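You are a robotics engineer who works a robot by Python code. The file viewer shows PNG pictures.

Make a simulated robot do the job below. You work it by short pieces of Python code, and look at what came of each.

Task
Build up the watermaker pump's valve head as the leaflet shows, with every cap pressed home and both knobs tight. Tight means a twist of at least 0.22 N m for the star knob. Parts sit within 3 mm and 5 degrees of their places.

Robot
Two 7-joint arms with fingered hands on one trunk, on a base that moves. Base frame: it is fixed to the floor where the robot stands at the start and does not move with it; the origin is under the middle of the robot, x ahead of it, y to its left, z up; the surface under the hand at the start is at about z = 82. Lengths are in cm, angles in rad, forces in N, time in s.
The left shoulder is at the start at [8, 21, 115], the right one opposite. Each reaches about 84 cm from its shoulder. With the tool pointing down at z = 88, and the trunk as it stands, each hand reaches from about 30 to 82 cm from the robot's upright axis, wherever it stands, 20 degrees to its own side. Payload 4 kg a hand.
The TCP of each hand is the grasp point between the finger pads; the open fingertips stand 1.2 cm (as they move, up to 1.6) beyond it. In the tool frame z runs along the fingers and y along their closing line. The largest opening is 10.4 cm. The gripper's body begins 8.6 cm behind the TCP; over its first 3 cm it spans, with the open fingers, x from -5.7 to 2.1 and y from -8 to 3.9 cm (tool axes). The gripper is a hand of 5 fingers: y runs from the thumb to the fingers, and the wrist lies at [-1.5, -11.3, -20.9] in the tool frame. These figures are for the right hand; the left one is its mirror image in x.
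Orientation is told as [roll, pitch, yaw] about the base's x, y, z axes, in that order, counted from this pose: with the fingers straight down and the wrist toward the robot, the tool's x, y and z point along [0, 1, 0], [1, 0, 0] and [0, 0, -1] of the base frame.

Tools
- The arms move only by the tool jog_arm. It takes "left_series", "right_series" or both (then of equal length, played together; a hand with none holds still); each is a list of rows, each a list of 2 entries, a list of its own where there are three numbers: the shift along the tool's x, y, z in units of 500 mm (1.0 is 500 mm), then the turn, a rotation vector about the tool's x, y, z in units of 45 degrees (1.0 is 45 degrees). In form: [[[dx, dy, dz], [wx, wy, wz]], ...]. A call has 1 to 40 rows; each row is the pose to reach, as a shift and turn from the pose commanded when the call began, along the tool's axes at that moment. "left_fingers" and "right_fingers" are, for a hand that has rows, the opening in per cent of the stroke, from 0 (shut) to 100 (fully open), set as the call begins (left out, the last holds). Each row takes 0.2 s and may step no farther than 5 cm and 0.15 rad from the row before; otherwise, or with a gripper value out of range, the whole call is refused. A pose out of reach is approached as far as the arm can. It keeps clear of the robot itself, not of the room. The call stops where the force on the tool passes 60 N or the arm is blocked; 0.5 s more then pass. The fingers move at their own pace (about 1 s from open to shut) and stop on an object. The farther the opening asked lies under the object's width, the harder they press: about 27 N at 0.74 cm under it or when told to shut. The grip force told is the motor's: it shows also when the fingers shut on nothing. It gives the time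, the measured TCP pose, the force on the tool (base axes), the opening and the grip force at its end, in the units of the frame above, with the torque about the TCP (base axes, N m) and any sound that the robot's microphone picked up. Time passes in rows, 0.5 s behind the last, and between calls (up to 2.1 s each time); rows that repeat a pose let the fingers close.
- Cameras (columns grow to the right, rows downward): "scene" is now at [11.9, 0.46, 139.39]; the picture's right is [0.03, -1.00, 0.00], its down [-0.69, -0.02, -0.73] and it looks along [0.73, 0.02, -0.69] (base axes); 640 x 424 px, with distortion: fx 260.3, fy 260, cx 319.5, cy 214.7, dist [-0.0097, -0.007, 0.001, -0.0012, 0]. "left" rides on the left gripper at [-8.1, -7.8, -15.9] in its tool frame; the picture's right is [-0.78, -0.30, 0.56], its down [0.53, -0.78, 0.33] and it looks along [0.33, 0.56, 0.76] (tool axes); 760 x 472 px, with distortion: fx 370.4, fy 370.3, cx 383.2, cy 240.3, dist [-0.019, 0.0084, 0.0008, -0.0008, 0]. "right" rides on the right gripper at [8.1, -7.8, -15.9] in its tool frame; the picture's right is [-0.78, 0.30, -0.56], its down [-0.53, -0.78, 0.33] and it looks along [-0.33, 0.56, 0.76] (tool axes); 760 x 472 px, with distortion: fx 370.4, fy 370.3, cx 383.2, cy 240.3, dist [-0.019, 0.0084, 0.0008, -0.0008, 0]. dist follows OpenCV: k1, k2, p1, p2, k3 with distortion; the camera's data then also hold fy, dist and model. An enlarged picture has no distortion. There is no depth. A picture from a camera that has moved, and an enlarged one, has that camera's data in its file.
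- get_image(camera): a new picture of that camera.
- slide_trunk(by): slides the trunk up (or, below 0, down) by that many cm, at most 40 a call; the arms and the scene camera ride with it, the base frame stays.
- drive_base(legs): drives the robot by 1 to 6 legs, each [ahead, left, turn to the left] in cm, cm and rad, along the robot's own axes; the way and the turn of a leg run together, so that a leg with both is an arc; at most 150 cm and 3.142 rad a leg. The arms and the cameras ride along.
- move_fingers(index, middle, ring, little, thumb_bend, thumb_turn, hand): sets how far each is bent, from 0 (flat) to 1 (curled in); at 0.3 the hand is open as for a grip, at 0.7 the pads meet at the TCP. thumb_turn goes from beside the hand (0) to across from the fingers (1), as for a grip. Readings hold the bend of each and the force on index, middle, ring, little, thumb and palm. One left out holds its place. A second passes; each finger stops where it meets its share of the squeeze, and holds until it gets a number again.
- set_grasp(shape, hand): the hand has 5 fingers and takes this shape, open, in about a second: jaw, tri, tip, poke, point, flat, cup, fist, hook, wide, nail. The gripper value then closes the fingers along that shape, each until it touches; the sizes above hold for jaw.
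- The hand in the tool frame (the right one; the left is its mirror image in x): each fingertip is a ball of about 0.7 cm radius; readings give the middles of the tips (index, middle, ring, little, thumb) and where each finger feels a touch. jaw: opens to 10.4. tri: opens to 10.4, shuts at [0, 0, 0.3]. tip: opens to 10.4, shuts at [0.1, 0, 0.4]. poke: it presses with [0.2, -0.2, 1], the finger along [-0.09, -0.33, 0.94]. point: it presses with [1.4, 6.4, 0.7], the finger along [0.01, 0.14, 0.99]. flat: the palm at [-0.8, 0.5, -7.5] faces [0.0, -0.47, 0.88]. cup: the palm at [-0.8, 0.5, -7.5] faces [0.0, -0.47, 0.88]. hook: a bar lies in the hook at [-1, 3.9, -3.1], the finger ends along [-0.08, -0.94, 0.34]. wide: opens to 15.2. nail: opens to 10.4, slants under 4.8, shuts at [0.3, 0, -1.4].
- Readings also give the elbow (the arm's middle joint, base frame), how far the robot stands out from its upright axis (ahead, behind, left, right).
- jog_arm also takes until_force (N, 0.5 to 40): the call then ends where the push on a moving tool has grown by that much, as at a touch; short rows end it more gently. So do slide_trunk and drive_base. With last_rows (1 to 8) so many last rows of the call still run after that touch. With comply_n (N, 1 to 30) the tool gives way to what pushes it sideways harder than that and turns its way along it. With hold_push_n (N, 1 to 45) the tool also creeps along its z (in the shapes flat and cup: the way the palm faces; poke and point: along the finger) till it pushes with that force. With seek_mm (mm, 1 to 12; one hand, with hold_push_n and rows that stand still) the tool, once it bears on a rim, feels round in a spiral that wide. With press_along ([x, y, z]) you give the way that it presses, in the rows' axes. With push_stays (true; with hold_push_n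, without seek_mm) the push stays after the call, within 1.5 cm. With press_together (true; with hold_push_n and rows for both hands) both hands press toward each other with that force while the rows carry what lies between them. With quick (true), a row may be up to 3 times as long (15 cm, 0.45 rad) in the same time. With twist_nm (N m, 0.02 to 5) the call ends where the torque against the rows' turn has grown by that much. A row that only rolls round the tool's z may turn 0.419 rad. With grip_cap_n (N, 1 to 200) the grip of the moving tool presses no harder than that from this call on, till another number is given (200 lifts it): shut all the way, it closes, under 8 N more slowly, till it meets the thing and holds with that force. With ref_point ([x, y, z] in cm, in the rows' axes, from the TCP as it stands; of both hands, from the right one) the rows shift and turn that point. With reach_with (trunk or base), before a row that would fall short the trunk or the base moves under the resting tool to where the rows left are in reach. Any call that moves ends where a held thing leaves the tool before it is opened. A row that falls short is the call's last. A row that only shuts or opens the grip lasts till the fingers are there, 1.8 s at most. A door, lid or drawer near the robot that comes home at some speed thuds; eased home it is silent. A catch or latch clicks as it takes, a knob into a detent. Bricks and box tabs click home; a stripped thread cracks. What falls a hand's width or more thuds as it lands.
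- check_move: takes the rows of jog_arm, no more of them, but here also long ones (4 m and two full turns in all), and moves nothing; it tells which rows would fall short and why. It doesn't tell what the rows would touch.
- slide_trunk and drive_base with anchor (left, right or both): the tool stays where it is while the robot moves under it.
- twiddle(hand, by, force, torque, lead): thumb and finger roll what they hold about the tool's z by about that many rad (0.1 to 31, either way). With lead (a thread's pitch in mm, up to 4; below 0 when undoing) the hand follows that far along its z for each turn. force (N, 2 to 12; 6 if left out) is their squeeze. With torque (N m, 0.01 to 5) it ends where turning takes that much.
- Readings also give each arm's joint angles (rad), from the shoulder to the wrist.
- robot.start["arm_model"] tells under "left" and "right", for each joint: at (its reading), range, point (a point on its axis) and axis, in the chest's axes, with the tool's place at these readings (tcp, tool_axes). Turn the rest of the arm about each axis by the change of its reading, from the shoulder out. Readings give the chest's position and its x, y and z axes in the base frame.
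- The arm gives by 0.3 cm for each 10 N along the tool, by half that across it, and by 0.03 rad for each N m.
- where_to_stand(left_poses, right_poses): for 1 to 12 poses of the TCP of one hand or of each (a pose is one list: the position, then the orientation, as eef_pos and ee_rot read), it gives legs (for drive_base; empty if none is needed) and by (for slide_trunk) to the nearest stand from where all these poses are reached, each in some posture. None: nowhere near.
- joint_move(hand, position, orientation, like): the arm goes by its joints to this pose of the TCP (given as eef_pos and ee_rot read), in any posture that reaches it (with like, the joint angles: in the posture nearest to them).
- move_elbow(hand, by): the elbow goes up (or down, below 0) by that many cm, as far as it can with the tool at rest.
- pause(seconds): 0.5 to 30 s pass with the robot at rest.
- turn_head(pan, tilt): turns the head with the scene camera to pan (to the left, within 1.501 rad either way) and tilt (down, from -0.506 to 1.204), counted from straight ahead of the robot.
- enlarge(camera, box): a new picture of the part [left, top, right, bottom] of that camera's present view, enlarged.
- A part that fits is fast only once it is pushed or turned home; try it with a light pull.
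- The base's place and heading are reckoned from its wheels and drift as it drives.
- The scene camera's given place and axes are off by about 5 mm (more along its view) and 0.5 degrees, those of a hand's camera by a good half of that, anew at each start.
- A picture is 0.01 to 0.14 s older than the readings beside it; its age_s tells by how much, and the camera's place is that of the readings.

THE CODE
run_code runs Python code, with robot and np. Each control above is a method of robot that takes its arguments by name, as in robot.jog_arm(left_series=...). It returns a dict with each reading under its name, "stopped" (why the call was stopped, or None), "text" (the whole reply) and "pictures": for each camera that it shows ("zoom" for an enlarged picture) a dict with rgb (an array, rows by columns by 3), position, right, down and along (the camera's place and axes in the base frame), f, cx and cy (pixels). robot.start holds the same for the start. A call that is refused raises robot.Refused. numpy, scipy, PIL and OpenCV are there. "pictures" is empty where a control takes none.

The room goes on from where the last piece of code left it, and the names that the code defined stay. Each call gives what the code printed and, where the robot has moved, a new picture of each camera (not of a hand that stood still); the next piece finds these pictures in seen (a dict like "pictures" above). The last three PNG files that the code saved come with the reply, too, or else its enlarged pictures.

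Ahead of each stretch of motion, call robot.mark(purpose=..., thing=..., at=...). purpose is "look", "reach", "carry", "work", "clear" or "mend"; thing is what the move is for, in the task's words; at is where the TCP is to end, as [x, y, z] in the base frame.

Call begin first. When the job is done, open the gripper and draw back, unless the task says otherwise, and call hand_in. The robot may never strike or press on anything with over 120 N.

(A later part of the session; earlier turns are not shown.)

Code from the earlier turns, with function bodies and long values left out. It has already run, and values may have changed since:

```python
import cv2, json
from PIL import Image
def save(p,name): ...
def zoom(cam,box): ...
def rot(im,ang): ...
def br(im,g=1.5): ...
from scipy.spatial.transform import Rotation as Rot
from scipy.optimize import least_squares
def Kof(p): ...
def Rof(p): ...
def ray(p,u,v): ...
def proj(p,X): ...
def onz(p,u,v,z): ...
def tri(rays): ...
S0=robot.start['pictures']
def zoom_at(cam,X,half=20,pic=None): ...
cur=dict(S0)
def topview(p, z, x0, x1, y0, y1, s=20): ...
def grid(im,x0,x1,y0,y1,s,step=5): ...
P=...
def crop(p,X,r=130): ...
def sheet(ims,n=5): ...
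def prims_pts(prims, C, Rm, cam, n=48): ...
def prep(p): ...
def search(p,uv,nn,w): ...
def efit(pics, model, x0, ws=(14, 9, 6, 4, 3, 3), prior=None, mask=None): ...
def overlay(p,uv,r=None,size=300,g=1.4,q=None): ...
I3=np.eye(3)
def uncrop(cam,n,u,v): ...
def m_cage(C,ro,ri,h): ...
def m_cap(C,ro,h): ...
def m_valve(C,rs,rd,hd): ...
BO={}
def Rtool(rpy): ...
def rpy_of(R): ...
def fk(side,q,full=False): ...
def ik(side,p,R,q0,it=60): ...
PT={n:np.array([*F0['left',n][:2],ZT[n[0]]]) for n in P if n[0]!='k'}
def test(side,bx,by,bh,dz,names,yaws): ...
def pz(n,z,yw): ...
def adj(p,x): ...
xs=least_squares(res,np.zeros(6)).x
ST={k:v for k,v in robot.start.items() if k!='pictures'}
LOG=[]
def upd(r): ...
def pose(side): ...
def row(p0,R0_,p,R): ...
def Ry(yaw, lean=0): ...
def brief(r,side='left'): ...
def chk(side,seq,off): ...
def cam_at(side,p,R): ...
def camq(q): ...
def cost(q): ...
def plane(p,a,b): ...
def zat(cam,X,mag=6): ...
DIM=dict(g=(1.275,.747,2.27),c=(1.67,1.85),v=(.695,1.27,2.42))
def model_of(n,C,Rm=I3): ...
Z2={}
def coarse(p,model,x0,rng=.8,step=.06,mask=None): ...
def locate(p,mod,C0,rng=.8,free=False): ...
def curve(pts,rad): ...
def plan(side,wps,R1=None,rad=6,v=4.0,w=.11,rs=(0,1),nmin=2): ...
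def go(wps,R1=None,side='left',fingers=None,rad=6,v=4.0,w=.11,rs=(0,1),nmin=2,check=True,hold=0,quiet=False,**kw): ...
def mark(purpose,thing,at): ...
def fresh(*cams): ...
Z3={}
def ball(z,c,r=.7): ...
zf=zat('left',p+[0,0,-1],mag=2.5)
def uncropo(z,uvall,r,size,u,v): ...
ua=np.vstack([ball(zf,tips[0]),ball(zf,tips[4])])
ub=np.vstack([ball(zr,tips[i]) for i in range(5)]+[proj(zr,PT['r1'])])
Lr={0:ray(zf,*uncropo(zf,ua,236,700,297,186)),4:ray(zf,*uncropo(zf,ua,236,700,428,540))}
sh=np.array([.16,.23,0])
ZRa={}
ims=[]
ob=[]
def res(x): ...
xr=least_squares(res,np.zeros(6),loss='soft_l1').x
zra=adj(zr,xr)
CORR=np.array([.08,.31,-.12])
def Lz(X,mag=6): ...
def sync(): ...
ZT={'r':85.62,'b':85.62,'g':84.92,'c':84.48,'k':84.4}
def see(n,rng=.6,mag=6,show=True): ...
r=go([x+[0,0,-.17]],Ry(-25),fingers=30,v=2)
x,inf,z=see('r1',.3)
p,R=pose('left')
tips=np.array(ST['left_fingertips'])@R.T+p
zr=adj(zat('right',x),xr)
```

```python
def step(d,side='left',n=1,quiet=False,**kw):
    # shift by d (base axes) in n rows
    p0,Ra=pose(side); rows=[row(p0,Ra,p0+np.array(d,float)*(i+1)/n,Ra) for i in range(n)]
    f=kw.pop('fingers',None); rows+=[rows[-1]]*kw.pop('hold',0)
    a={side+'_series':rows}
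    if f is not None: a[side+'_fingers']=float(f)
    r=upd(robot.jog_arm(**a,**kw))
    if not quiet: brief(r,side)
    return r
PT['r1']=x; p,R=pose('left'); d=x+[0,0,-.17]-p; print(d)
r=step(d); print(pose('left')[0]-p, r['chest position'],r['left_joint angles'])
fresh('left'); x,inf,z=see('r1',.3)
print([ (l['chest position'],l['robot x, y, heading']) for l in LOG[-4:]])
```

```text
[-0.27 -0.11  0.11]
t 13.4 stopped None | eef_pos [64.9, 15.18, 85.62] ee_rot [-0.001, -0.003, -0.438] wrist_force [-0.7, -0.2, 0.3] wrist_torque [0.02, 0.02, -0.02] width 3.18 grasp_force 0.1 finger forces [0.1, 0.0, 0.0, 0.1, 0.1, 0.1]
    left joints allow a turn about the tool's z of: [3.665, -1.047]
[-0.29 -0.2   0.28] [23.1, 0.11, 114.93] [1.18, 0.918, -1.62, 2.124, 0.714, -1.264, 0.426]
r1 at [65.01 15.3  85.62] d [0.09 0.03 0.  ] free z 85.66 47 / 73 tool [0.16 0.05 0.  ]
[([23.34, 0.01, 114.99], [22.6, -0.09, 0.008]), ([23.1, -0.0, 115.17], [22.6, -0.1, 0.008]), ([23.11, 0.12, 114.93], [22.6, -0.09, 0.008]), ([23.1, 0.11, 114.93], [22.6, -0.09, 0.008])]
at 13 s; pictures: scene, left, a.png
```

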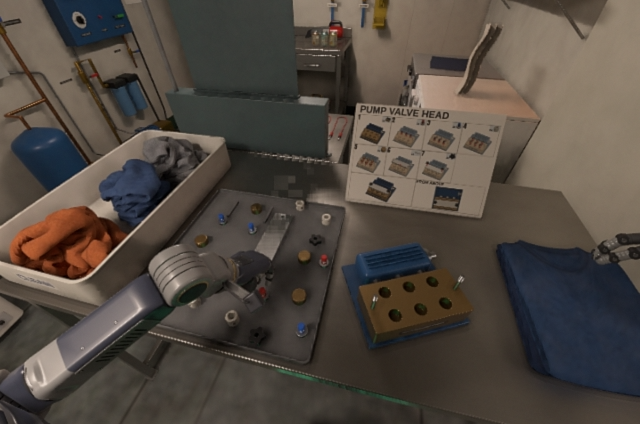

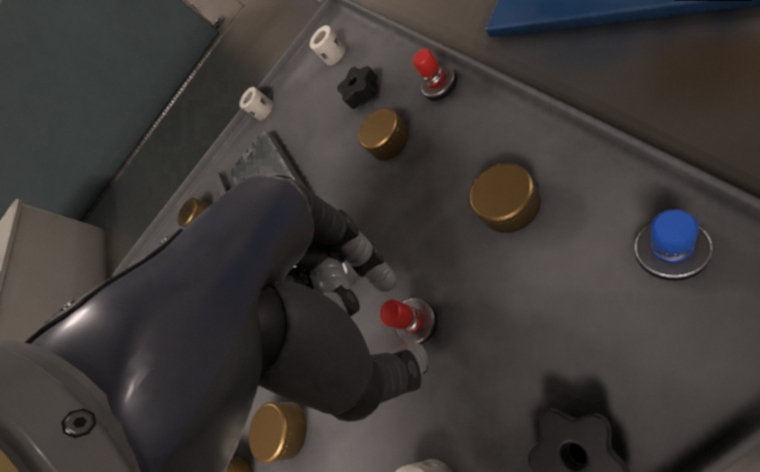

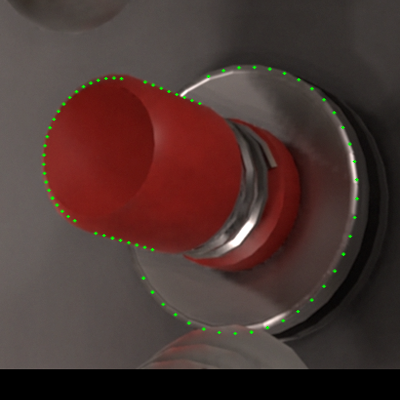

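```python
r=upd(robot.pause(seconds=0.7)); brief(r); print(r['chest position'],r['left_joint angles'])
fresh('left'); x,inf,z=see('r1',.3)
for l in LOG[-4:]:
    T,A=fk('left',l['left_joint angles']); print(l['t'],T+np.array(l['chest position']),T,l['left_eef_pos'])
print(r['text'])
```

```text
t 14.1 stopped None | eef_pos [64.93, 15.21, 85.61] ee_rot [0.0, -0.003, -0.434] wrist_force [-0.6, 0.3, 0.0] wrist_torque [-0.02, 0.02, 0.02] width 3.18 grasp_force 0.0 finger forces [0.0, 0.0, 0.0, 0.0, 0.1, 0.0]
[23.11, 0.12, 114.93] [1.18, 0.92, -1.62, 2.122, 0.714, -1.264, 0.426]
r1 at [65.02 15.29 85.62] d [0.09 0.03 0.  ] free z 85.66 51 / 73 tool [ 0.11  0.04 -0.01]
11.7 [64.42 14.64 90.97] [ 41.32  14.64 -24.2 ] [64.5, 15.26, 90.62]
13.0 [65.17 14.9  85.47] [ 42.06  14.78 -29.46] [65.19, 15.38, 85.34]
13.4 [64.8 14.7 85.7] [ 41.7   14.59 -29.23] [64.9, 15.18, 85.62]
14.1 [64.87 14.81 85.67] [ 41.76  14.69 -29.26] [64.93, 15.21, 85.61]
t: 14.1
left_eef_pos: [64.93, 15.21, 85.61]
left_ee_rot: [0.0, -0.003, -0.434]
left_wrist_force: [-0.6, 0.3, 0.0]
left_mean force: [0.09, -0.06, -0.08]
left_wrist_torque: [-0.02, 0.02, 0.02]
left_width: 3.18
left_grasp_force: 0.0
left_shape: tip
left_bend: [0.58, 0.93, 0.95, 0.96, 0.58, 1.0]
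left_finger forces: [0.0, 0.0, 0.0, 0.0, 0.1, 0.0]
left_fingertips: [[-0.06, 2.24, 0.39], [0.89, -0.4, -4.69], [2.47, -0.68, -5.56], [3.74, -0.81, -6.21], [0.09, -2.28, 0.29]]
left_joint angles: [1.18, 0.92, -1.62, 2.122, 0.714, -1.264, 0.426]
left_elbow: [37.9, 44.15, 96.99]
right_eef_pos: [59.23, -50.31, 100.87]
right_ee_rot: [0.415, -0.314, 0.795]
right_wrist_force: [0.5, -0.7, -0.5]
right_mean force: [-0.03, -0.06, -0.14]
right_wrist_torque: [0.0, -0.02, -0.04]
right_width: 10.36
right_grasp_force: 0.0
right_shape: jaw
right_bend: [0.3, 0.3, 0.3, 0.3, 0.3, 0.97]
right_finger forces: [0.0, 0.0, 0.1, 0.1, 0.0, 0.0]
right_fingertips: [[0.54, 5.81, 0.25], [-1.05, 5.89, 0.41], [-2.93, 5.86, 0.03], [-4.31, 5.76, -1.92], [-0.04, -5.9, 0.16]]
right_joint angles: [1.497, 1.408, -1.164, 0.81, 2.229, -1.96, -1.14]
right_elbow: [31.69, -50.35, 109.36]
trunk travel left (down, up): [-52.5, 31.5]
robot x, y, heading: [22.6, -0.09, 0.008]
stands out: [47.2, 27.0, 51.3, 75.3]
chest position: [23.11, 0.12, 114.93]
chest axes: [[1.0, 0.0097, -0.0017], [-0.0097, 1.0, 0.001], [0.0017, -0.001, 1.0]]
head pan, tilt: [0.035, 0.752]
at 14 s; pictures: scene, a.png
```

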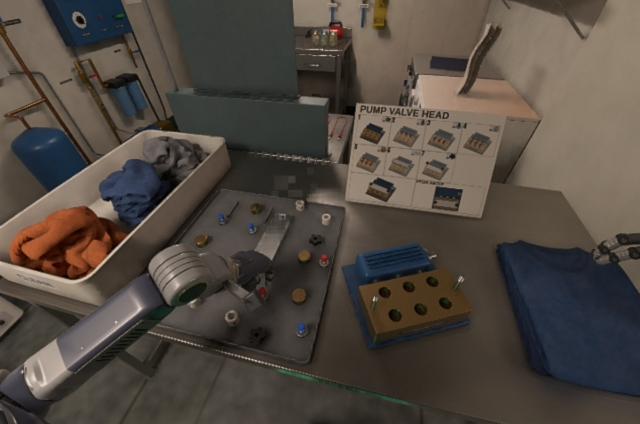

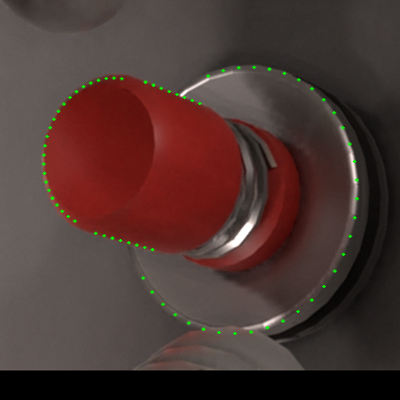

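```python
g=robot.get_image(camera='left'); print([k for k in g]); print(g['text'])
def mount(pic,p,R): return R.T@(np.array(pic['position'])-p),Rof(pic)@R
c0,M0=mount(S0['left'],np.array(robot.start['left_eef_pos']),Rtool(robot.start['left_ee_rot']))
c1,M1=mount(g['pictures']['left'],*pose('left')); c2,M2=mount(Z3['r1'],*Z3['r1']['tcp']); c3,M3=mount(Z2['r1'],*Z2['r1']['tcp'])
np.set_printoptions(precision=3)
print(c0,c1,c2,c3); print(M0,M1,M2,M3,sep='\n')
for l in LOG: print(l['t'],l['left_eef_pos'],l['left_ee_rot'])
```

```text
['stopped', 'text', 'taken', 'pictures']
taken
[ -8.112  -7.886 -16.036] [ -7.996  -7.907 -15.844] [ -8.04   -7.749 -15.965] [ -8.054  -7.762 -15.816]
[[-0.776 -0.296  0.557]
 [ 0.535 -0.777  0.332]
 [ 0.335  0.555  0.761]]
[[-0.775 -0.299  0.556]
 [ 0.537 -0.775  0.332]
 [ 0.332  0.556  0.762]]
[[-0.776 -0.296  0.557]
 [ 0.535 -0.777  0.332]
 [ 0.335  0.555  0.761]]
[[-0.774 -0.299  0.558]
 [ 0.538 -0.774  0.332]
 [ 0.333  0.558  0.76 ]]
5.4 [47.71, 25.3, 113.89] [0.0, 0.003, 0.0]
6.3 [47.71, 25.3, 113.89] [0.0, 0.003, 0.0]
8.6 [70.37, 25.97, 113.87] [-0.001, 0.006, 0.012]
11.7 [64.5, 15.26, 90.62] [-0.001, -0.003, -0.437]
13.0 [65.19, 15.38, 85.34] [-0.001, -0.001, -0.437]
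13.4 [64.9, 15.18, 85.62] [-0.001, -0.003, -0.438]
14.1 [64.93, 15.21, 85.61] [0.0, -0.003, -0.434]
at 14 s; pictures: none, as the robot has not moved
```

```python
MC=c2+CORR; MR=M2.copy()
def remount(z,p=None,R=None):
    if p is None: p,R=z['tcp']
    z['position']=p+R@MC; z['right'],z['down'],z['along']=MR@R.T; return z
def Lz(X,mag=6):
    z=zat('left',X,mag); z['nom']=np.array(z['position']); return remount(z)
def see(n,rng=.6,mag=6,show=True,zs=.06):
    z=Lz(PT[n]-[0,0,1],mag)
    x,inf=locate(z,lambda x:model_of(n,x),PT[n],rng); x3,inf3=efit([z],lambda x:model_of(n,x),x,ws=(8,6,4,3,3))
    p,R=pose('left'); xm=(x+x3)/2 if abs(x3[2]-x[2])<.35 else x
    print(n,'at',xm,'d',xm-PT[n],'free z %.2f'%x3[2],inf3['inl'],'/',inf3['n'],'tool',R.T@(xm-p))
    if show: Image.fromarray(overlay(z,inf3['uv'][0],size=400)).save('a.png')
    return xm,inf3,z
fresh('left')
x,inf,z=see('r1',.3)
for dz in (-.4,.4):
    o=z['position']; x0=o+(x-o)*(1+dz/16); x3,i3=efit([z],lambda x:model_of('r1',x),x0,ws=(8,6,4,3,3)); print(x0,x3,i3['inl'],i3['med'])
xs_,i3=efit([z],lambda y:m_valve([y[0],y[1],x[2]],*y[2:]),[*x[:2],*DIM['v']],ws=(6,4,3,3)); print(xs_,i3['inl'],i3['med'])
```

```text
r1 at [65.173 15.249 85.699] d [ 0.248 -0.017  0.079] free z 85.78 48 / 73 tool [ 0.137  0.204 -0.089]
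[64.913 15.146 86.099] [65.13  15.235 85.774] 46 0.5340095189937897
[65.432 15.351 85.3  ] [65.132 15.236 85.772] 47 0.5473682044527564
[65.175 15.252  0.698  1.287  2.393] 57 0.4621202461676528
at 14 s; pictures: a.png
```

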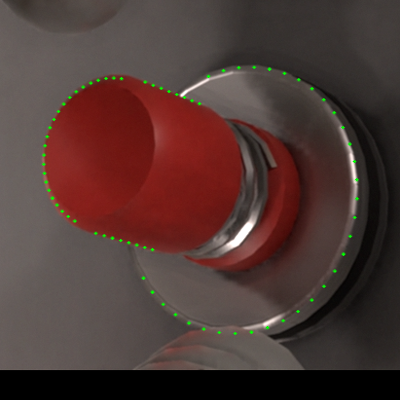

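```python
p,R=pose('left'); PT['r1']=x
r=step(R@np.array([.12,.18,.05]))
fresh('left'); x,inf,z=see('r1',.3,show=False)
r=step([0,0,0],fingers=0,grip_cap_n=15); print(r['left_fingertips'],r['left_bend'])
fresh('left','right'); z=Lz(x-[0,0,1],5)
Image.fromarray(br(z['rgb'])).save('a.png')
zr=adj(zat('right',x),xr);Image.fromarray(br(crop(zr,x-[0,0,1],150)).repeat(2,0).repeat(2,1)).save('b.png')
```

```text
t 14.6 stopped None | eef_pos [65.19, 15.25, 85.41] ee_rot [-0.002, -0.003, -0.434] wrist_force [-0.2, -0.5, 0.0] wrist_torque [0.0, -0.02, -0.02] width 3.18 grasp_force 0.0 finger forces [0.0, 0.1, 0.0, 0.0, 0.1, 0.0]
    left joints allow a turn about the tool's z of: [3.665, -1.047]
r1 at [65.051 15.322 85.649] d [-0.122  0.073 -0.05 ] free z 85.60 48 / 73 tool [ 0.006 -0.156 -0.24 ]
t 16.5 stopped None | eef_pos [65.16, 15.27, 85.42] ee_rot [0.0, -0.003, -0.434] wrist_force [0.5, 0.0, 0.9] wrist_torque [-0.01, -0.01, 0.01] width 1.01 grasp_force 15.3 finger forces [11.7, 0.1, 0.0, 0.0, 11.8, 0.1]
    left joints allow a turn about the tool's z of: [3.665, -1.047]
[[-0.87, 0.91, 0.35], [0.9, -0.28, -5.3], [2.54, -0.71, -6.26], [3.63, -0.72, -6.68], [0.35, -1.01, 0.26]] [0.68, 0.97, 0.99, 1.0, 0.66, 1.0]
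at 17 s; pictures: scene, left, a.png, b.png
```

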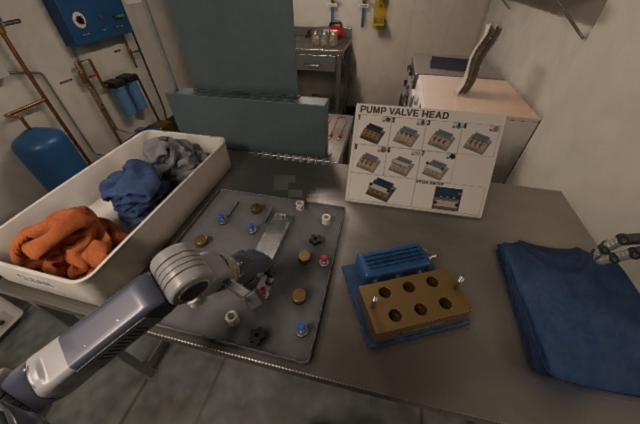

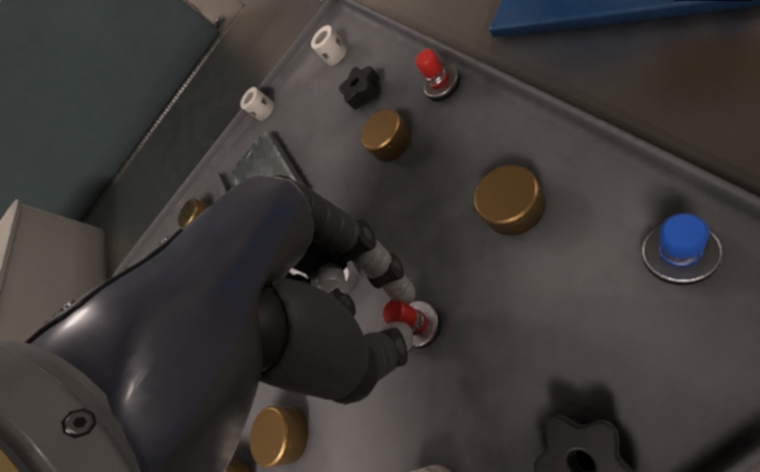

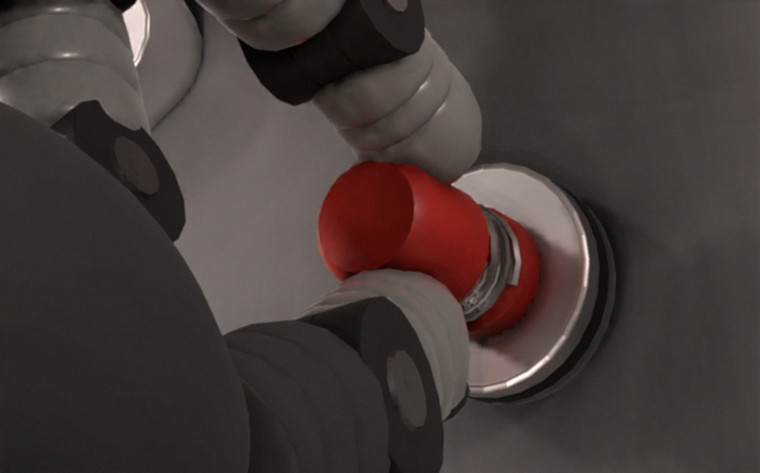

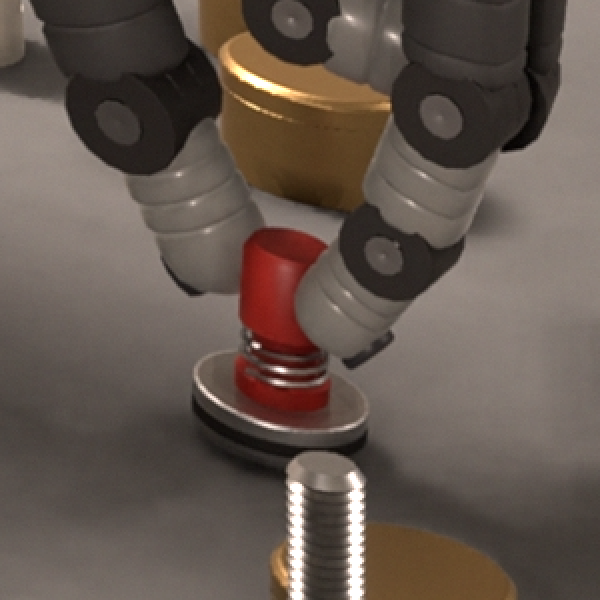

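```python
def Rt(a,b): return Rot.from_rotvec([a,b,0]).as_matrix()
def tipmask(side='left',r=.72):
    p,R=pose(side); T=np.array(ST[side+'_fingertips'])
    segs=[]
    for i,sg in ((0,1),(1,1),(4,-1)):
        if T[i,2]>-2:
            for k in np.linspace(0,2.5,6): segs.append(p+R@(T[i]+k*np.array([0,.55*sg,-.83])))
    segs=np.array(segs)
    def m(pic,uv,X):
        o=pic['position']; d=X-o; L=np.linalg.norm(d,axis=1); d=d/L[:,None]; ok=np.ones(len(X),bool)
        for c in segs:
            t=(c-o)@d.T; dist=np.linalg.norm(c-o-d*t[:,None],axis=1); ok&=~((dist<r)&(t<L+.3))
        return ok
    return m
def m_valve2(C,Rm): 
    rs,rd,hd=.697,1.285,2.40
    return [([('c',-.06,rs-.04,'far'),('c',0,.55,'near'),('s',-1.2,-.25,rs),('c',-hd,rd,(-2.2,2.2))],C,Rm)]
x0=coarse(z,lambda x:m_valve2(x,I3),x,.5,.03)
xx,inf=efit([z],lambda x:m_valve2(x[:3],Rt(*x[3:])),[*x0,0,0],ws=(16,12,8,6,4,3),mask=tipmask())
p,R=pose('left'); print(xx[:3],np.degrees(xx[3:]),inf['inl'],inf['n'],'tool',R.T@(xx[:3]-p))
Image.fromarray(overlay(z,inf['uv'][0],size=600)).save('a.png')
x1=coarse(zr,lambda x:m_valve2(x,I3),x,.6,.03)
x2,inf=efit([zr],lambda x:m_valve2([x[0],x[1],x1[2]],Rt(*x[2:])),[*x1[:2],0,0],ws=(5,4,3,2));print(x2[:2],np.degrees(x2[2:]),inf['inl'],inf['n'])
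Image.fromarray(overlay(zr,inf['uv'][0],size=600)).save('b.png')
```

```text
[65.219 15.168 85.639] [2.939 3.496] 55 97 tool [-0.068  0.098 -0.219]
[64.893 15.047] [4.177 3.707] 73 97
at 17 s; pictures: a.png, b.png
```

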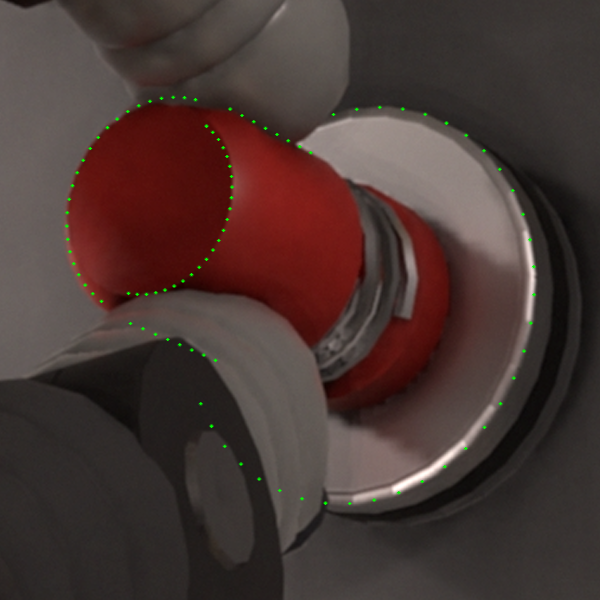

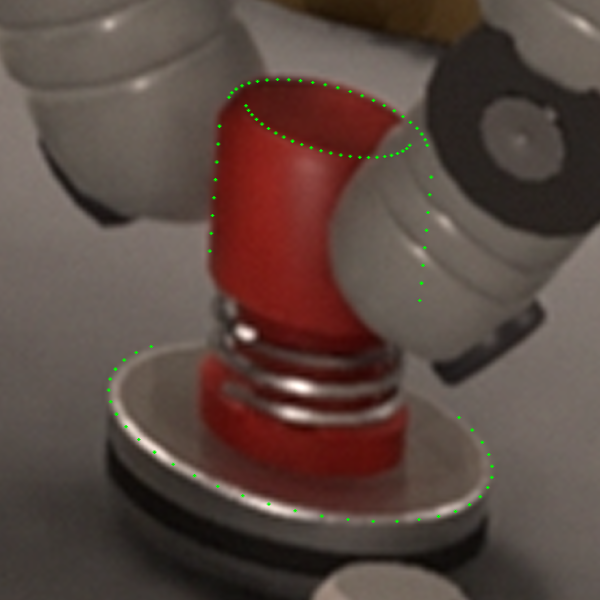

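```python
r=step([0,0,0],grip_cap_n=7,hold=1); print(r['left_fingertips'])
def inhand_valve(x,show='a.png',t0=(0,0),rng=.5):
    fresh('left'); z=Lz(x-[0,0,1],5)
    x0=coarse(z,lambda x:m_valve2(x,Rt(*t0)),x,rng,.03)
    xx,inf=efit([z],lambda x:m_valve2(x[:3],Rt(*x[3:])),[*x0,*t0],ws=(16,12,8,6,4,3),mask=tipmask())
    p,R=pose('left'); print('top',xx[:3],'tilt',np.degrees(xx[3:]),inf['inl'],inf['n'],'tool',R.T@(xx[:3]-p))
    if show: Image.fromarray(overlay(z,inf['uv'][0],size=500)).save(show)
    return xx,z
xx,z=inhand_valve(x,t0=(.04,.04))
```

```text
t 17.4 stopped None | eef_pos [65.14, 15.25, 85.4] ee_rot [-0.002, -0.003, -0.434] wrist_force [-0.3, 0.2, -0.8] wrist_torque [-0.02, 0.0, -0.06] width 1.04 grasp_force 3.0 finger forces [2.6, 0.0, 0.0, 0.0, 2.6, 0.0]
    left joints allow a turn about the tool's z of: [3.665, -1.047]
[[-0.05, 1.08, 0.41], [0.88, -0.35, -5.62], [2.55, -0.53, -6.32], [3.66, -0.57, -6.91], [-0.17, -1.3, 0.3]]
top [65.222 15.539 85.55 ] tilt [-1.056  0.881] 63 97 tool [ 0.296 -0.046 -0.15 ]
at 17 s; pictures: scene, a.png
```

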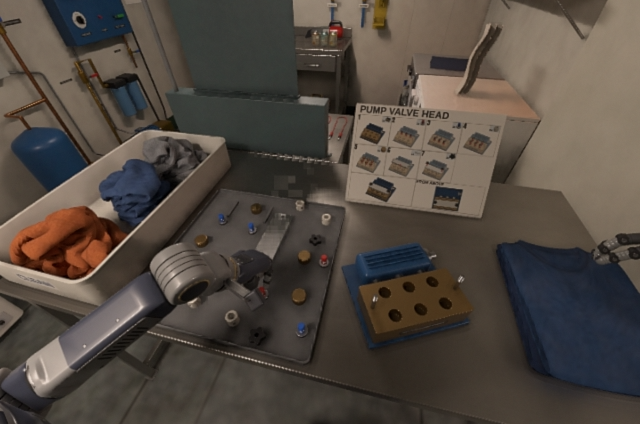

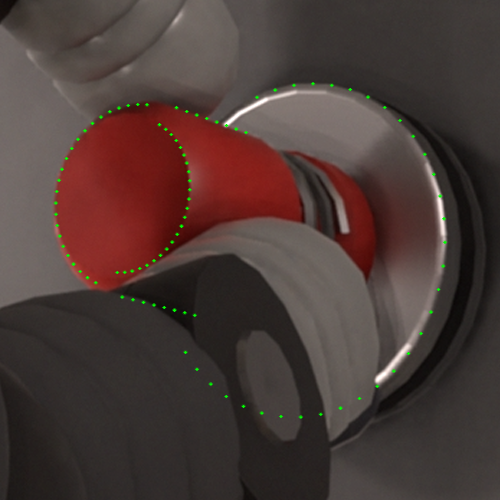

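```python
fresh('scene','right','left')
p,R=pose('left');tips=np.array(ST['left_fingertips'])@R.T+p
zs=adj(zat('scene',xx[:3]),xs); 
zr=adj(zat('right',xx[:3]),xr)
zl=Lz(xx[:3],4)
Image.fromarray(np.hstack([overlay(zs,proj(zs,xx[:3]),size=600,r=70,g=2),overlay(zr,np.vstack([ball(zr,tips[0],.56),ball(zr,tips[4],.56)]),size=600,r=110,g=2)])).save('a.png')
Image.fromarray(overlay(zl,np.vstack([ball(zl,tips[0],.56),ball(zl,tips[4],.56)]),size=800,r=200,g=2.2)).save('b.png')
```

```text
at 17 s; pictures: a.png, b.png
```

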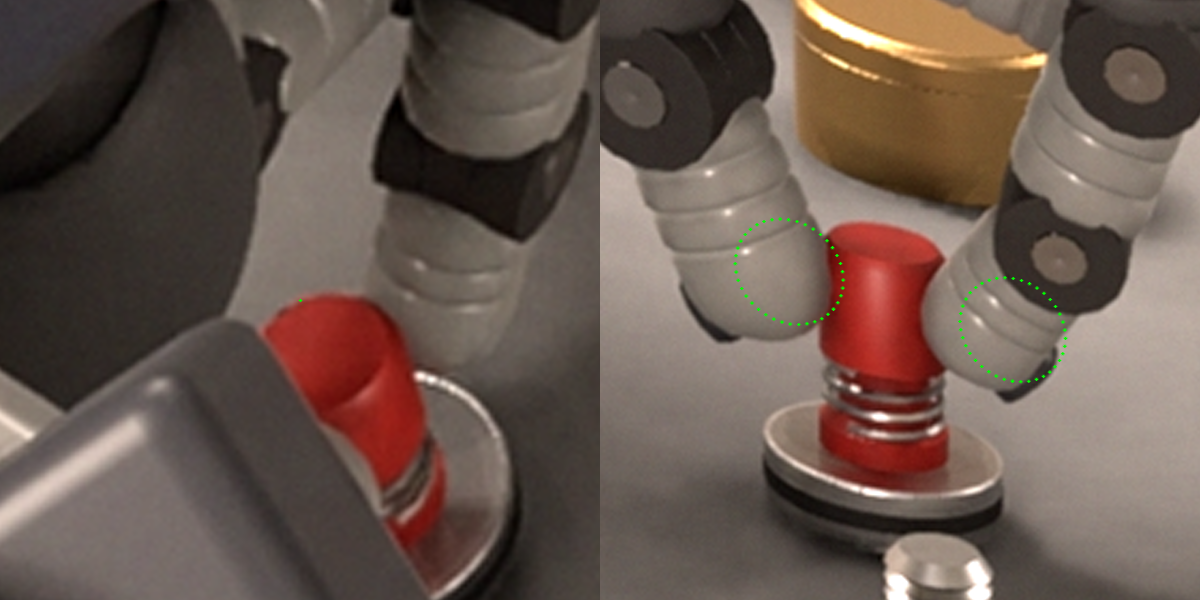

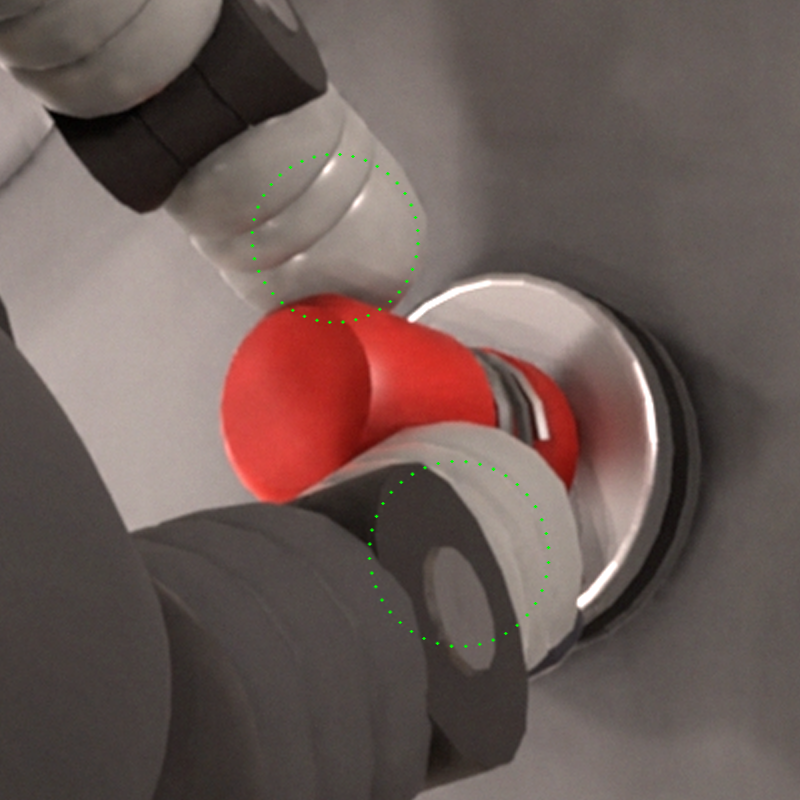

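```python
mark('carry','red valve',[*PT['R3'][:2],89.6])
r=step([0,0,1.5],n=3,fingers=0,grip_cap_n=7); print(r['left_fingertips'])
xx,z=inhand_valve(xx[:3]+[0,0,1.5])
```

```text
t 18.5 stopped None | eef_pos [65.2, 15.12, 86.97] ee_rot [0.0, -0.002, -0.438] wrist_force [0.1, -0.2, 0.5] wrist_torque [0.01, -0.01, 0.01] width 1.03 grasp_force 3.3 finger forces [2.5, 0.1, 0.0, 0.1, 2.3, 0.0]
    left joints allow a turn about the tool's z of: [3.665, -2.094]
[[-0.05, 1.08, 0.41], [0.85, -0.31, -5.36], [2.56, -0.58, -6.13], [3.7, -0.76, -6.74], [-0.12, -1.29, 0.31]]
top [65.283 15.451 87.169] tilt [-1.381  0.773] 58 97 tool [ 0.335 -0.065 -0.199]
at 19 s; pictures: scene, left, a.png
```

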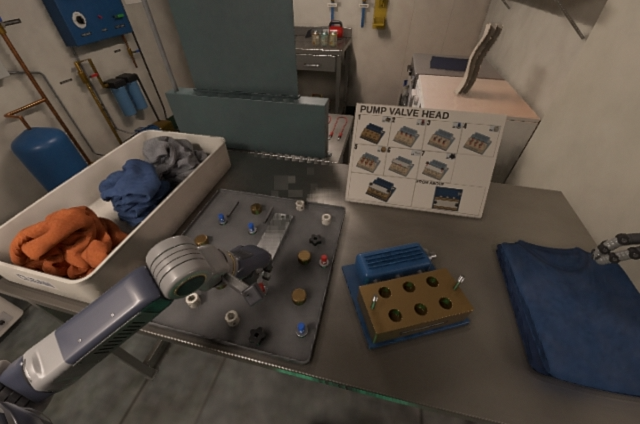

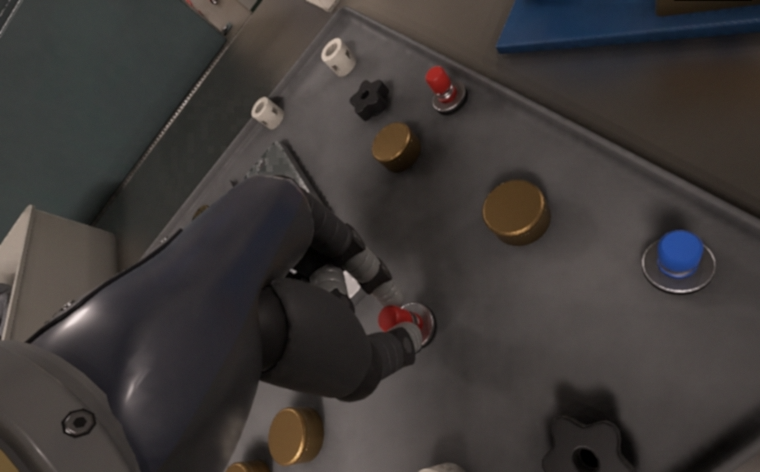

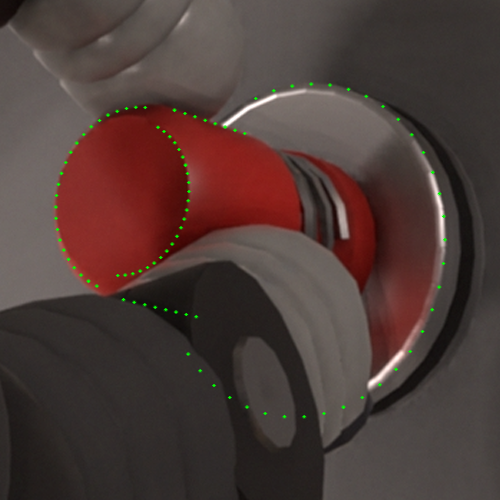

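```python
ZB=88.15
BW={n:np.array([BO[n][0]-.4,BO[n][1]+.35,ZB]) for n in BO}
p,R=pose('left'); tg=BW['R3']+[0,0,2.8+2.2]-[.1,.3,0]
r=go([[p[0],p[1],98],[tg[0],tg[1],98],tg],Ry(-25),rad=7); print(r['left_fingertips'],r['left_joint angles'],r['left_elbow'])
```

```text
t 22.0 stopped None | eef_pos [66.49, -22.58, 92.83] ee_rot [0.0, 0.001, -0.438] wrist_force [-0.3, -0.6, -0.2] wrist_torque [-0.01, 0.01, 0.01] width 0.85 grasp_force 3.3 finger forces [3.1, 0.1, 0.0, 0.0, 2.8, 0.0]
    left joints allow a turn about the tool's z of: [2.094, -1.396]
[[-0.05, 1.08, 0.41], [0.87, -0.36, -5.74], [2.54, -0.47, -6.36], [3.63, -0.58, -6.88], [-0.06, -1.25, 0.28]] [-0.347, 1.356, -1.332, 1.297, 0.709, -1.457, 1.131] [58.92, 13.49, 108.67]
at 22 s; pictures: scene, left
```

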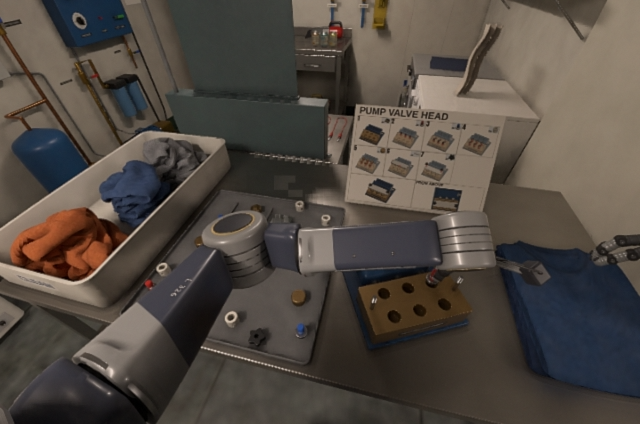

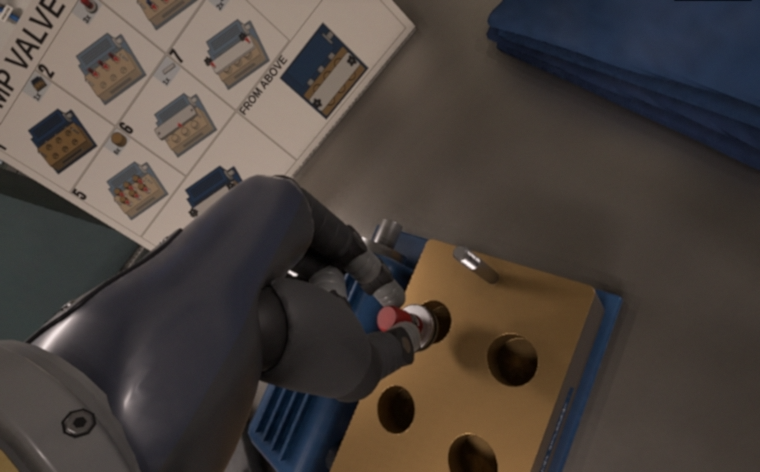

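```python
sync(); fresh('right','left')
PC=np.mean([BW[n] for n in ['R1','R2','R3','B1','B2','B3']],0); PYAW=np.radians(15.3)
PD=dict(a=5.53,b=5.15,rb=1.315,s=9.36,hu=5.0,hv=10.4,rs=.39,hs=4.65)
def ploc(n,D=None):
    D=D or PD
    if n[0]=='S': return np.array([0,D['s']*(1 if n=='S1' else -1),0.])
    return np.array([D['b']/2*(1 if n[0]=='R' else -1),D['a']*(2-int(n[1])),0.])
def pump_model(C,Rm,D=None,bores=('R1','R2','R3','B1','B2','B3'),edges=True,studs=True,extra=()):
    D=D or PD; out=[([('c',0,D['rb'],'all')],C+Rm@ploc(n,D),Rm) for n in bores]
    hu,hv=D['hu'],D['hv']
    if edges: out.append(([('l',(-hu,-hv+.7,0),(-hu,hv-.7,0),50),('l',(hu,-hv+.7,0),(hu,hv-.7,0),50),('l',(-hu+.7,-hv,0),(hu-.7,-hv,0),30),('l',(-hu+.7,hv,0),(hu-.7,hv,0),30)],C,Rm))
    if studs: out+=[([('s',.2,2.8,D['rs']),('c',D['hs'],.27,'all')],C+Rm@ploc(n,D),Rm) for n in('S1','S2')]
    return out
def pR(x): return Rot.from_rotvec([x[4],x[5],0]).as_matrix()@Rot.from_euler('z',x[3]).as_matrix()
def big(cam,X,mag):
    return Lz(X,mag) if cam=='left' else adj(zat(cam,X,mag),xr if cam=='right' else xs)
zl=big('left',BW['B3']+[1.5,.5,0],2.2); zr=big('right',PC+[0,0,1],2.6)
def full(p,uv,g=1.6,s=1.5):
    im=cv2.resize(br(np.asarray(p['rgb']),g),None,fx=s,fy=s,interpolation=cv2.INTER_CUBIC)
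    for u,v in (uv+.5)*s-.5:
        if abs(u)<5000 and abs(v)<5000: cv2.circle(im,(int(u*4),int(v*4)),4,(0,255,0),-1,cv2.LINE_AA,2)
    return im
FX={}
for nm,z,f,bs in (('l',zl,'a',('R2','B2','B3')),('r',zr,'b',('R1','R2','R3','B1','B2','B3'))):
    x0=coarse(z,lambda x:pump_model(x[:3],pR(x),bores=bs,edges=False,studs=False),[*PC,PYAW,0,0],1.0,.05)
    x,inf=efit([z],lambda x:pump_model(x[:3],pR([*x,0,0]),bores=bs,edges=False,studs=False),x0[:4],ws=(10,8,5,3,3))
    print(nm,x[:3],np.degrees(x[3]),inf['inl'],inf['n'],inf['med']); FX[nm]=x
    X=np.vstack([prims_pts(pr,C,Rm,z['position'])[0] for pr,C,Rm in pump_model(x[:3],pR([*x,0,0]))])
    Image.fromarray(full(z,proj(z,X))).save(f+'.png')
```

```text
l [ 62.809 -18.117  88.532] 15.56861621438559 114 144 0.4894939718059555
r [ 62.57  -18.444  88.359] 15.539019018857818 279 288 0.5038981658235491
at 22 s; pictures: a.png, b.png
```

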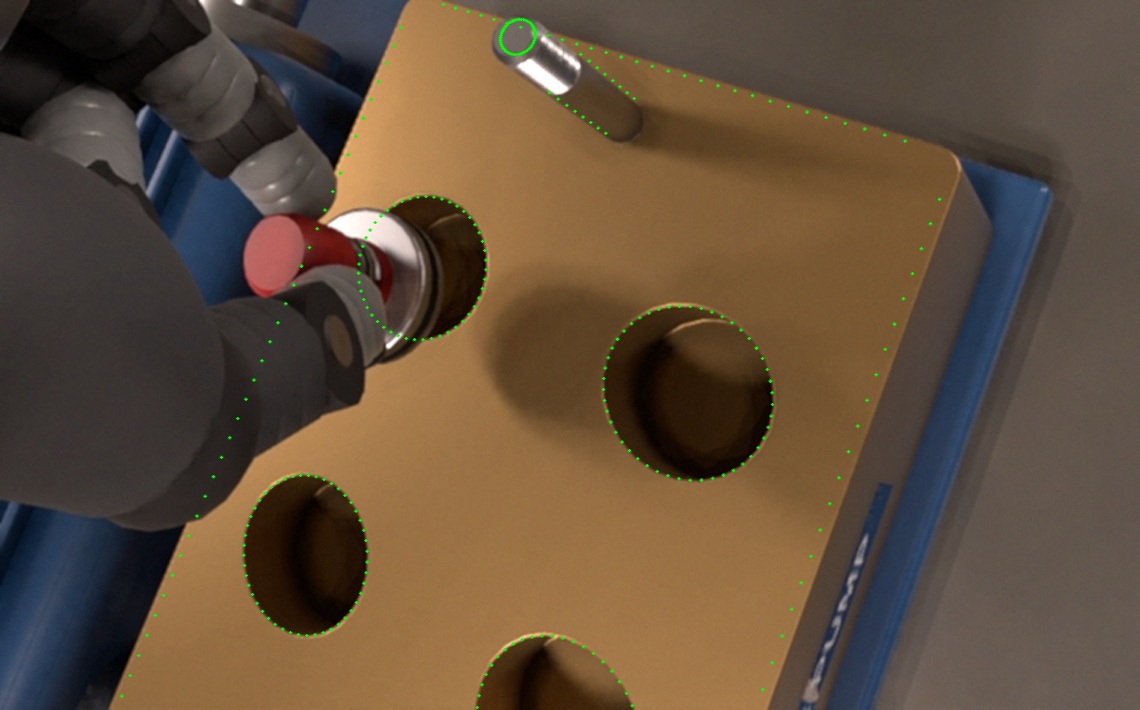

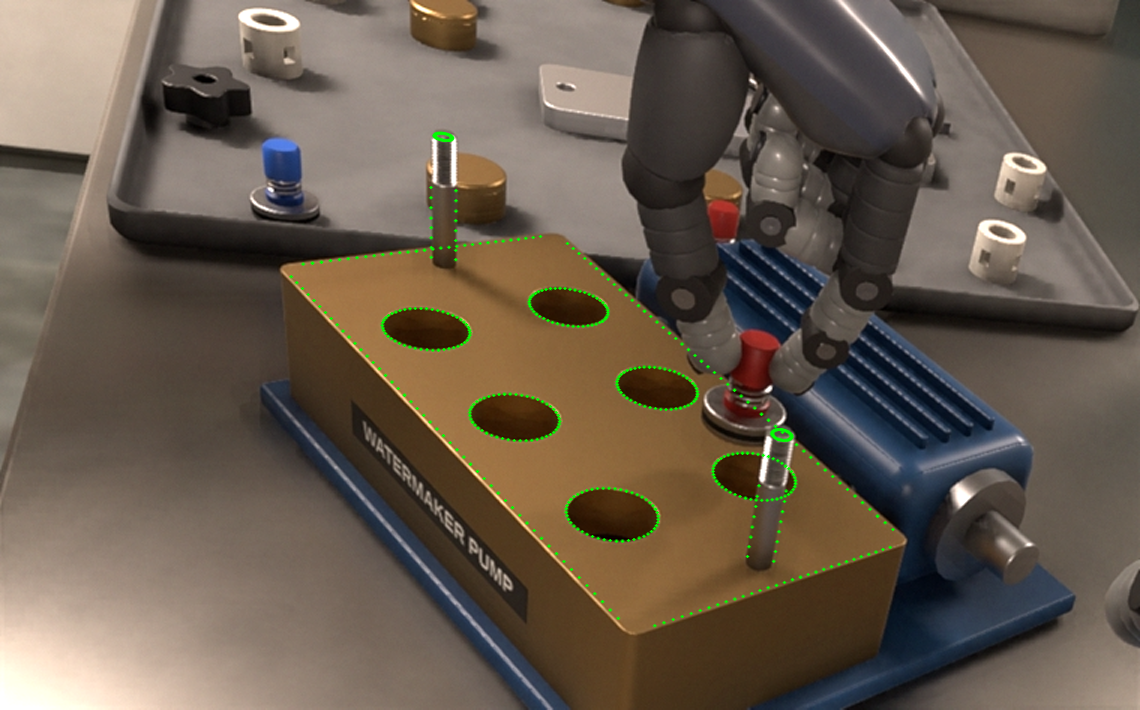

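```python
PD.update(hu=5.15,hv=10.5)
keys=['b','rb','s','hu','hv','rs','hs']
for nm,z,bs in (('l',zl,('R2','B2','B3')),('r',zr,('R1','R2','R3','B1','B2','B3'))):
    d0=np.array([PD[k] for k in keys])
    x,inf=efit([z],lambda x:pump_model(x[:3],pR(x),dict(PD,**dict(zip(keys,x[6:]))),bores=bs),[*FX[nm],0,0,*d0],ws=(6,5,4,3,2,2),prior=lambda x:np.concatenate([x[4:6]/.01,(x[6:]-d0)/.2]))
    print(nm,x[:3],np.degrees(x[3:6]),dict(zip(keys,x[6:].round(3))),inf['inl'],inf['n'],inf['med'])
Z4=dict(l=zl,r=zr,lv=Lz(BW['R3']+[0,0,3],5),rv=big('right',BW['R3']+[0,0,2.5],6))
```

```text
l [ 62.808 -18.124  88.552] [15.523  0.071 -0.16 ] {'b': np.float64(5.143), 'rb': np.float64(1.309), 's': np.float64(9.296), 'hu': np.float64(5.139), 'hv': np.float64(10.47), 'rs': np.float64(0.389), 'hs': np.float64(4.888)} 234 432 0.40073022550621307
r [ 62.578 -18.406  88.334] [15.676  0.248  0.029] {'b': np.float64(5.15), 'rb': np.float64(1.284), 's': np.float64(9.274), 'hu': np.float64(5.177), 'hv': np.float64(10.486), 'rs': np.float64(0.384), 'hs': np.float64(4.563)} 523 576 0.01375869245373153
at 22 s; pictures: 184_zoom.png, 185_zoom.png
```

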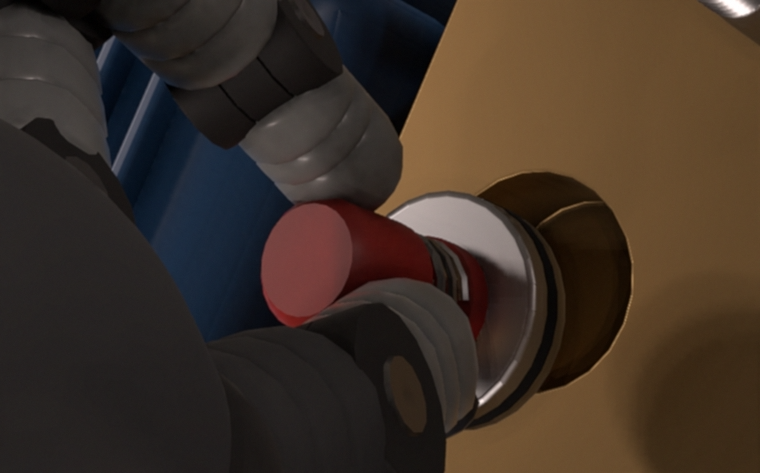

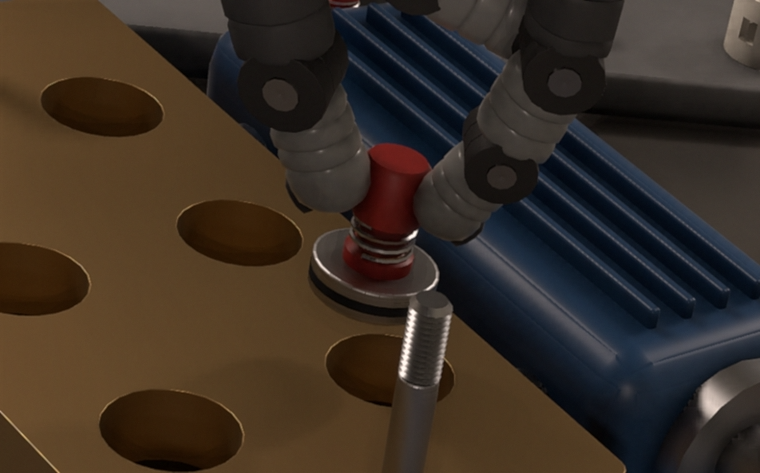

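```python
src=open('lib1.py').read().replace("    st=d[ar,i]\n","    st=d[ar,i]\n    a_=d[ar,np.maximum(i-1,0)];b_=d[ar,np.minimum(i+1,len(ss)-1)];sub=np.clip(.5*(a_-b_)/np.minimum(a_+b_-2*st,-1e-6),-.5,.5)*.5\n").replace("return ss[i],ok,st","return ss[i]+sub,ok,st")
open('lib1.py','w').write(src); exec(src)
PD.update(b=5.147,rb=1.305,s=9.285,hu=5.155,hv=10.48,rs=.387,hs=4.62)
def pump_model(C,Rm,D=None,bores=('R1','R2','R3','B1','B2','B3'),edges=True,studs=True,extra=()):
    D=D or PD; out=[([('c',0,D['rb'],'all')],C+Rm@ploc(n,D),Rm) for n in bores]
    hu,hv=D['hu'],D['hv']
    if edges: out.append(([('l',(-hu,-hv+.7,0),(-hu,hv-.7,0),50),('l',(hu,-hv+.7,0),(hu,hv-.7,0),50),('l',(-hu+.7,-hv,0),(hu-.7,-hv,0),30),('l',(-hu+.7,hv,0),(hu-.7,hv,0),30)],C,Rm))
    if studs: out+=[([('s',.2,2.8,D['rs']),('c',0,D['rs'],'near')],C+Rm@ploc(n,D),Rm) for n in('S1','S2')]
    for pr,loc in extra: out.append((pr,C+Rm@np.array(loc),Rm))
    return out
REG={'left':np.array([62.81,-18.12,88.5,np.radians(15.52),0,0]),'right':np.array([62.578,-18.406,88.334,np.radians(15.676),0,0])}
def handmask(pic,uv,X):
    # left camera: region covered by the hand itself (in full-picture pixels)
    u=proj(dict(pic,f=370.4,fy=370.4,cx=383.2,cy=240.3),X)
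    poly=np.array([[0,330],[250,172],[305,172],[365,235],[410,290],[448,305],[448,335],[420,365],[380,400],[330,410],[300,395],[240,472],[0,472]],np.float32)
    return np.array([cv2.pointPolygonTest(poly,(float(a),float(b)),False)<0 for a,b in u])
def register(cam,pics,bores,extra=(),rng=.5,show=None):
    x0=REG[cam].copy(); mod=lambda x:pump_model(x[:3],pR(x),bores=bores,extra=extra)
    if cam=='left': x0[2]=REG[cam][2]
    x0=coarse(pics[0],mod,x0,rng,.04); xp=REG[cam].copy()
    x,inf=efit(pics,mod,x0,ws=(10,8,6,4,3,2.5,2.5),prior=lambda x:np.concatenate([(x[4:6]-xp[4:6])/.002,[(x[3]-xp[3])/.005]]),mask=handmask if cam=='left' else None)
    if show: Image.fromarray(full(pics[0],inf['uv'][0],s=1.2)).save(show)
    return x,inf
def topump(z,x):
    q={k:v for k,v in z.items()}; Rm=pR(x); q['position']=Rm.T@(np.array(z['position'])-x[:3]); q['right'],q['down'],q['along']=Rof(z)@Rm; return q
xl,il=register('left',[Z4['l'],Z4['lv']],('R2','B2','B3','R3')); xr_,ir=register('right',[Z4['r'],Z4['rv']],('R1','R2','R3','B1','B2','B3'))
print(xl[:3],np.degrees(xl[3:]),il['inl'],il['n'],il['med']);print(xr_[:3],np.degrees(xr_[3:]),ir['inl'],ir['n'],ir['med'])
lv,rv=topump(Z4['lv'],xl),topump(Z4['rv'],xr_)
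X0,e=tri([ray(lv,308,261),ray(rv,400,160)]); print(X0-ploc('R3'),e)
def pmask(xl):
    tm=tipmask(); Rm=pR(xl)
    return lambda pic,uv,X: tm(dict(position=Rm@pic['position']+xl[:3]),uv,X@Rm.T+xl[:3])
xx,inf=efit([lv,rv],lambda x:m_valve2(x[:3],Rt(*x[3:])),[*X0,0,.05],ws=(20,14,10,8,6,4,3,3),mask=pmask(xl))
print(xx[:3]-ploc('R3'),np.degrees(xx[3:]),'foot',xx[:3]+Rt(*xx[3:])@[0,0,-3.0]-ploc('R3'),inf['inl'],inf['n'])
x1,inf1=efit([lv],lambda x:m_valve2(x[:3],Rt(*x[3:])),xx,ws=(6,4,3,3),mask=pmask(xl)); print('left only',x1[:3]-ploc('R3'),np.degrees(x1[3:]))
Image.fromarray(np.hstack([overlay(lv,inf['uv'][0],size=550),overlay(rv,inf['uv'][1],size=550)])).save('a.png')
```

```text
[ 62.81  -18.127  88.554] [15.587  0.26   0.184] 224 864 0.32734382672910334
[ 62.578 -18.437  88.347] [15.646  0.258 -0.036] 763 1056 0.3093362428612263
[-0.129  0.577  4.704] [0.019563535403742238, 0.019563535403743566]
[-0.174  0.572  4.765] [2.381 2.14 ] foot [-0.286  0.697  1.77 ] 113 194
left only [-0.028  0.588  4.536] [2.062 2.847]
at 22 s; pictures: a.png
```

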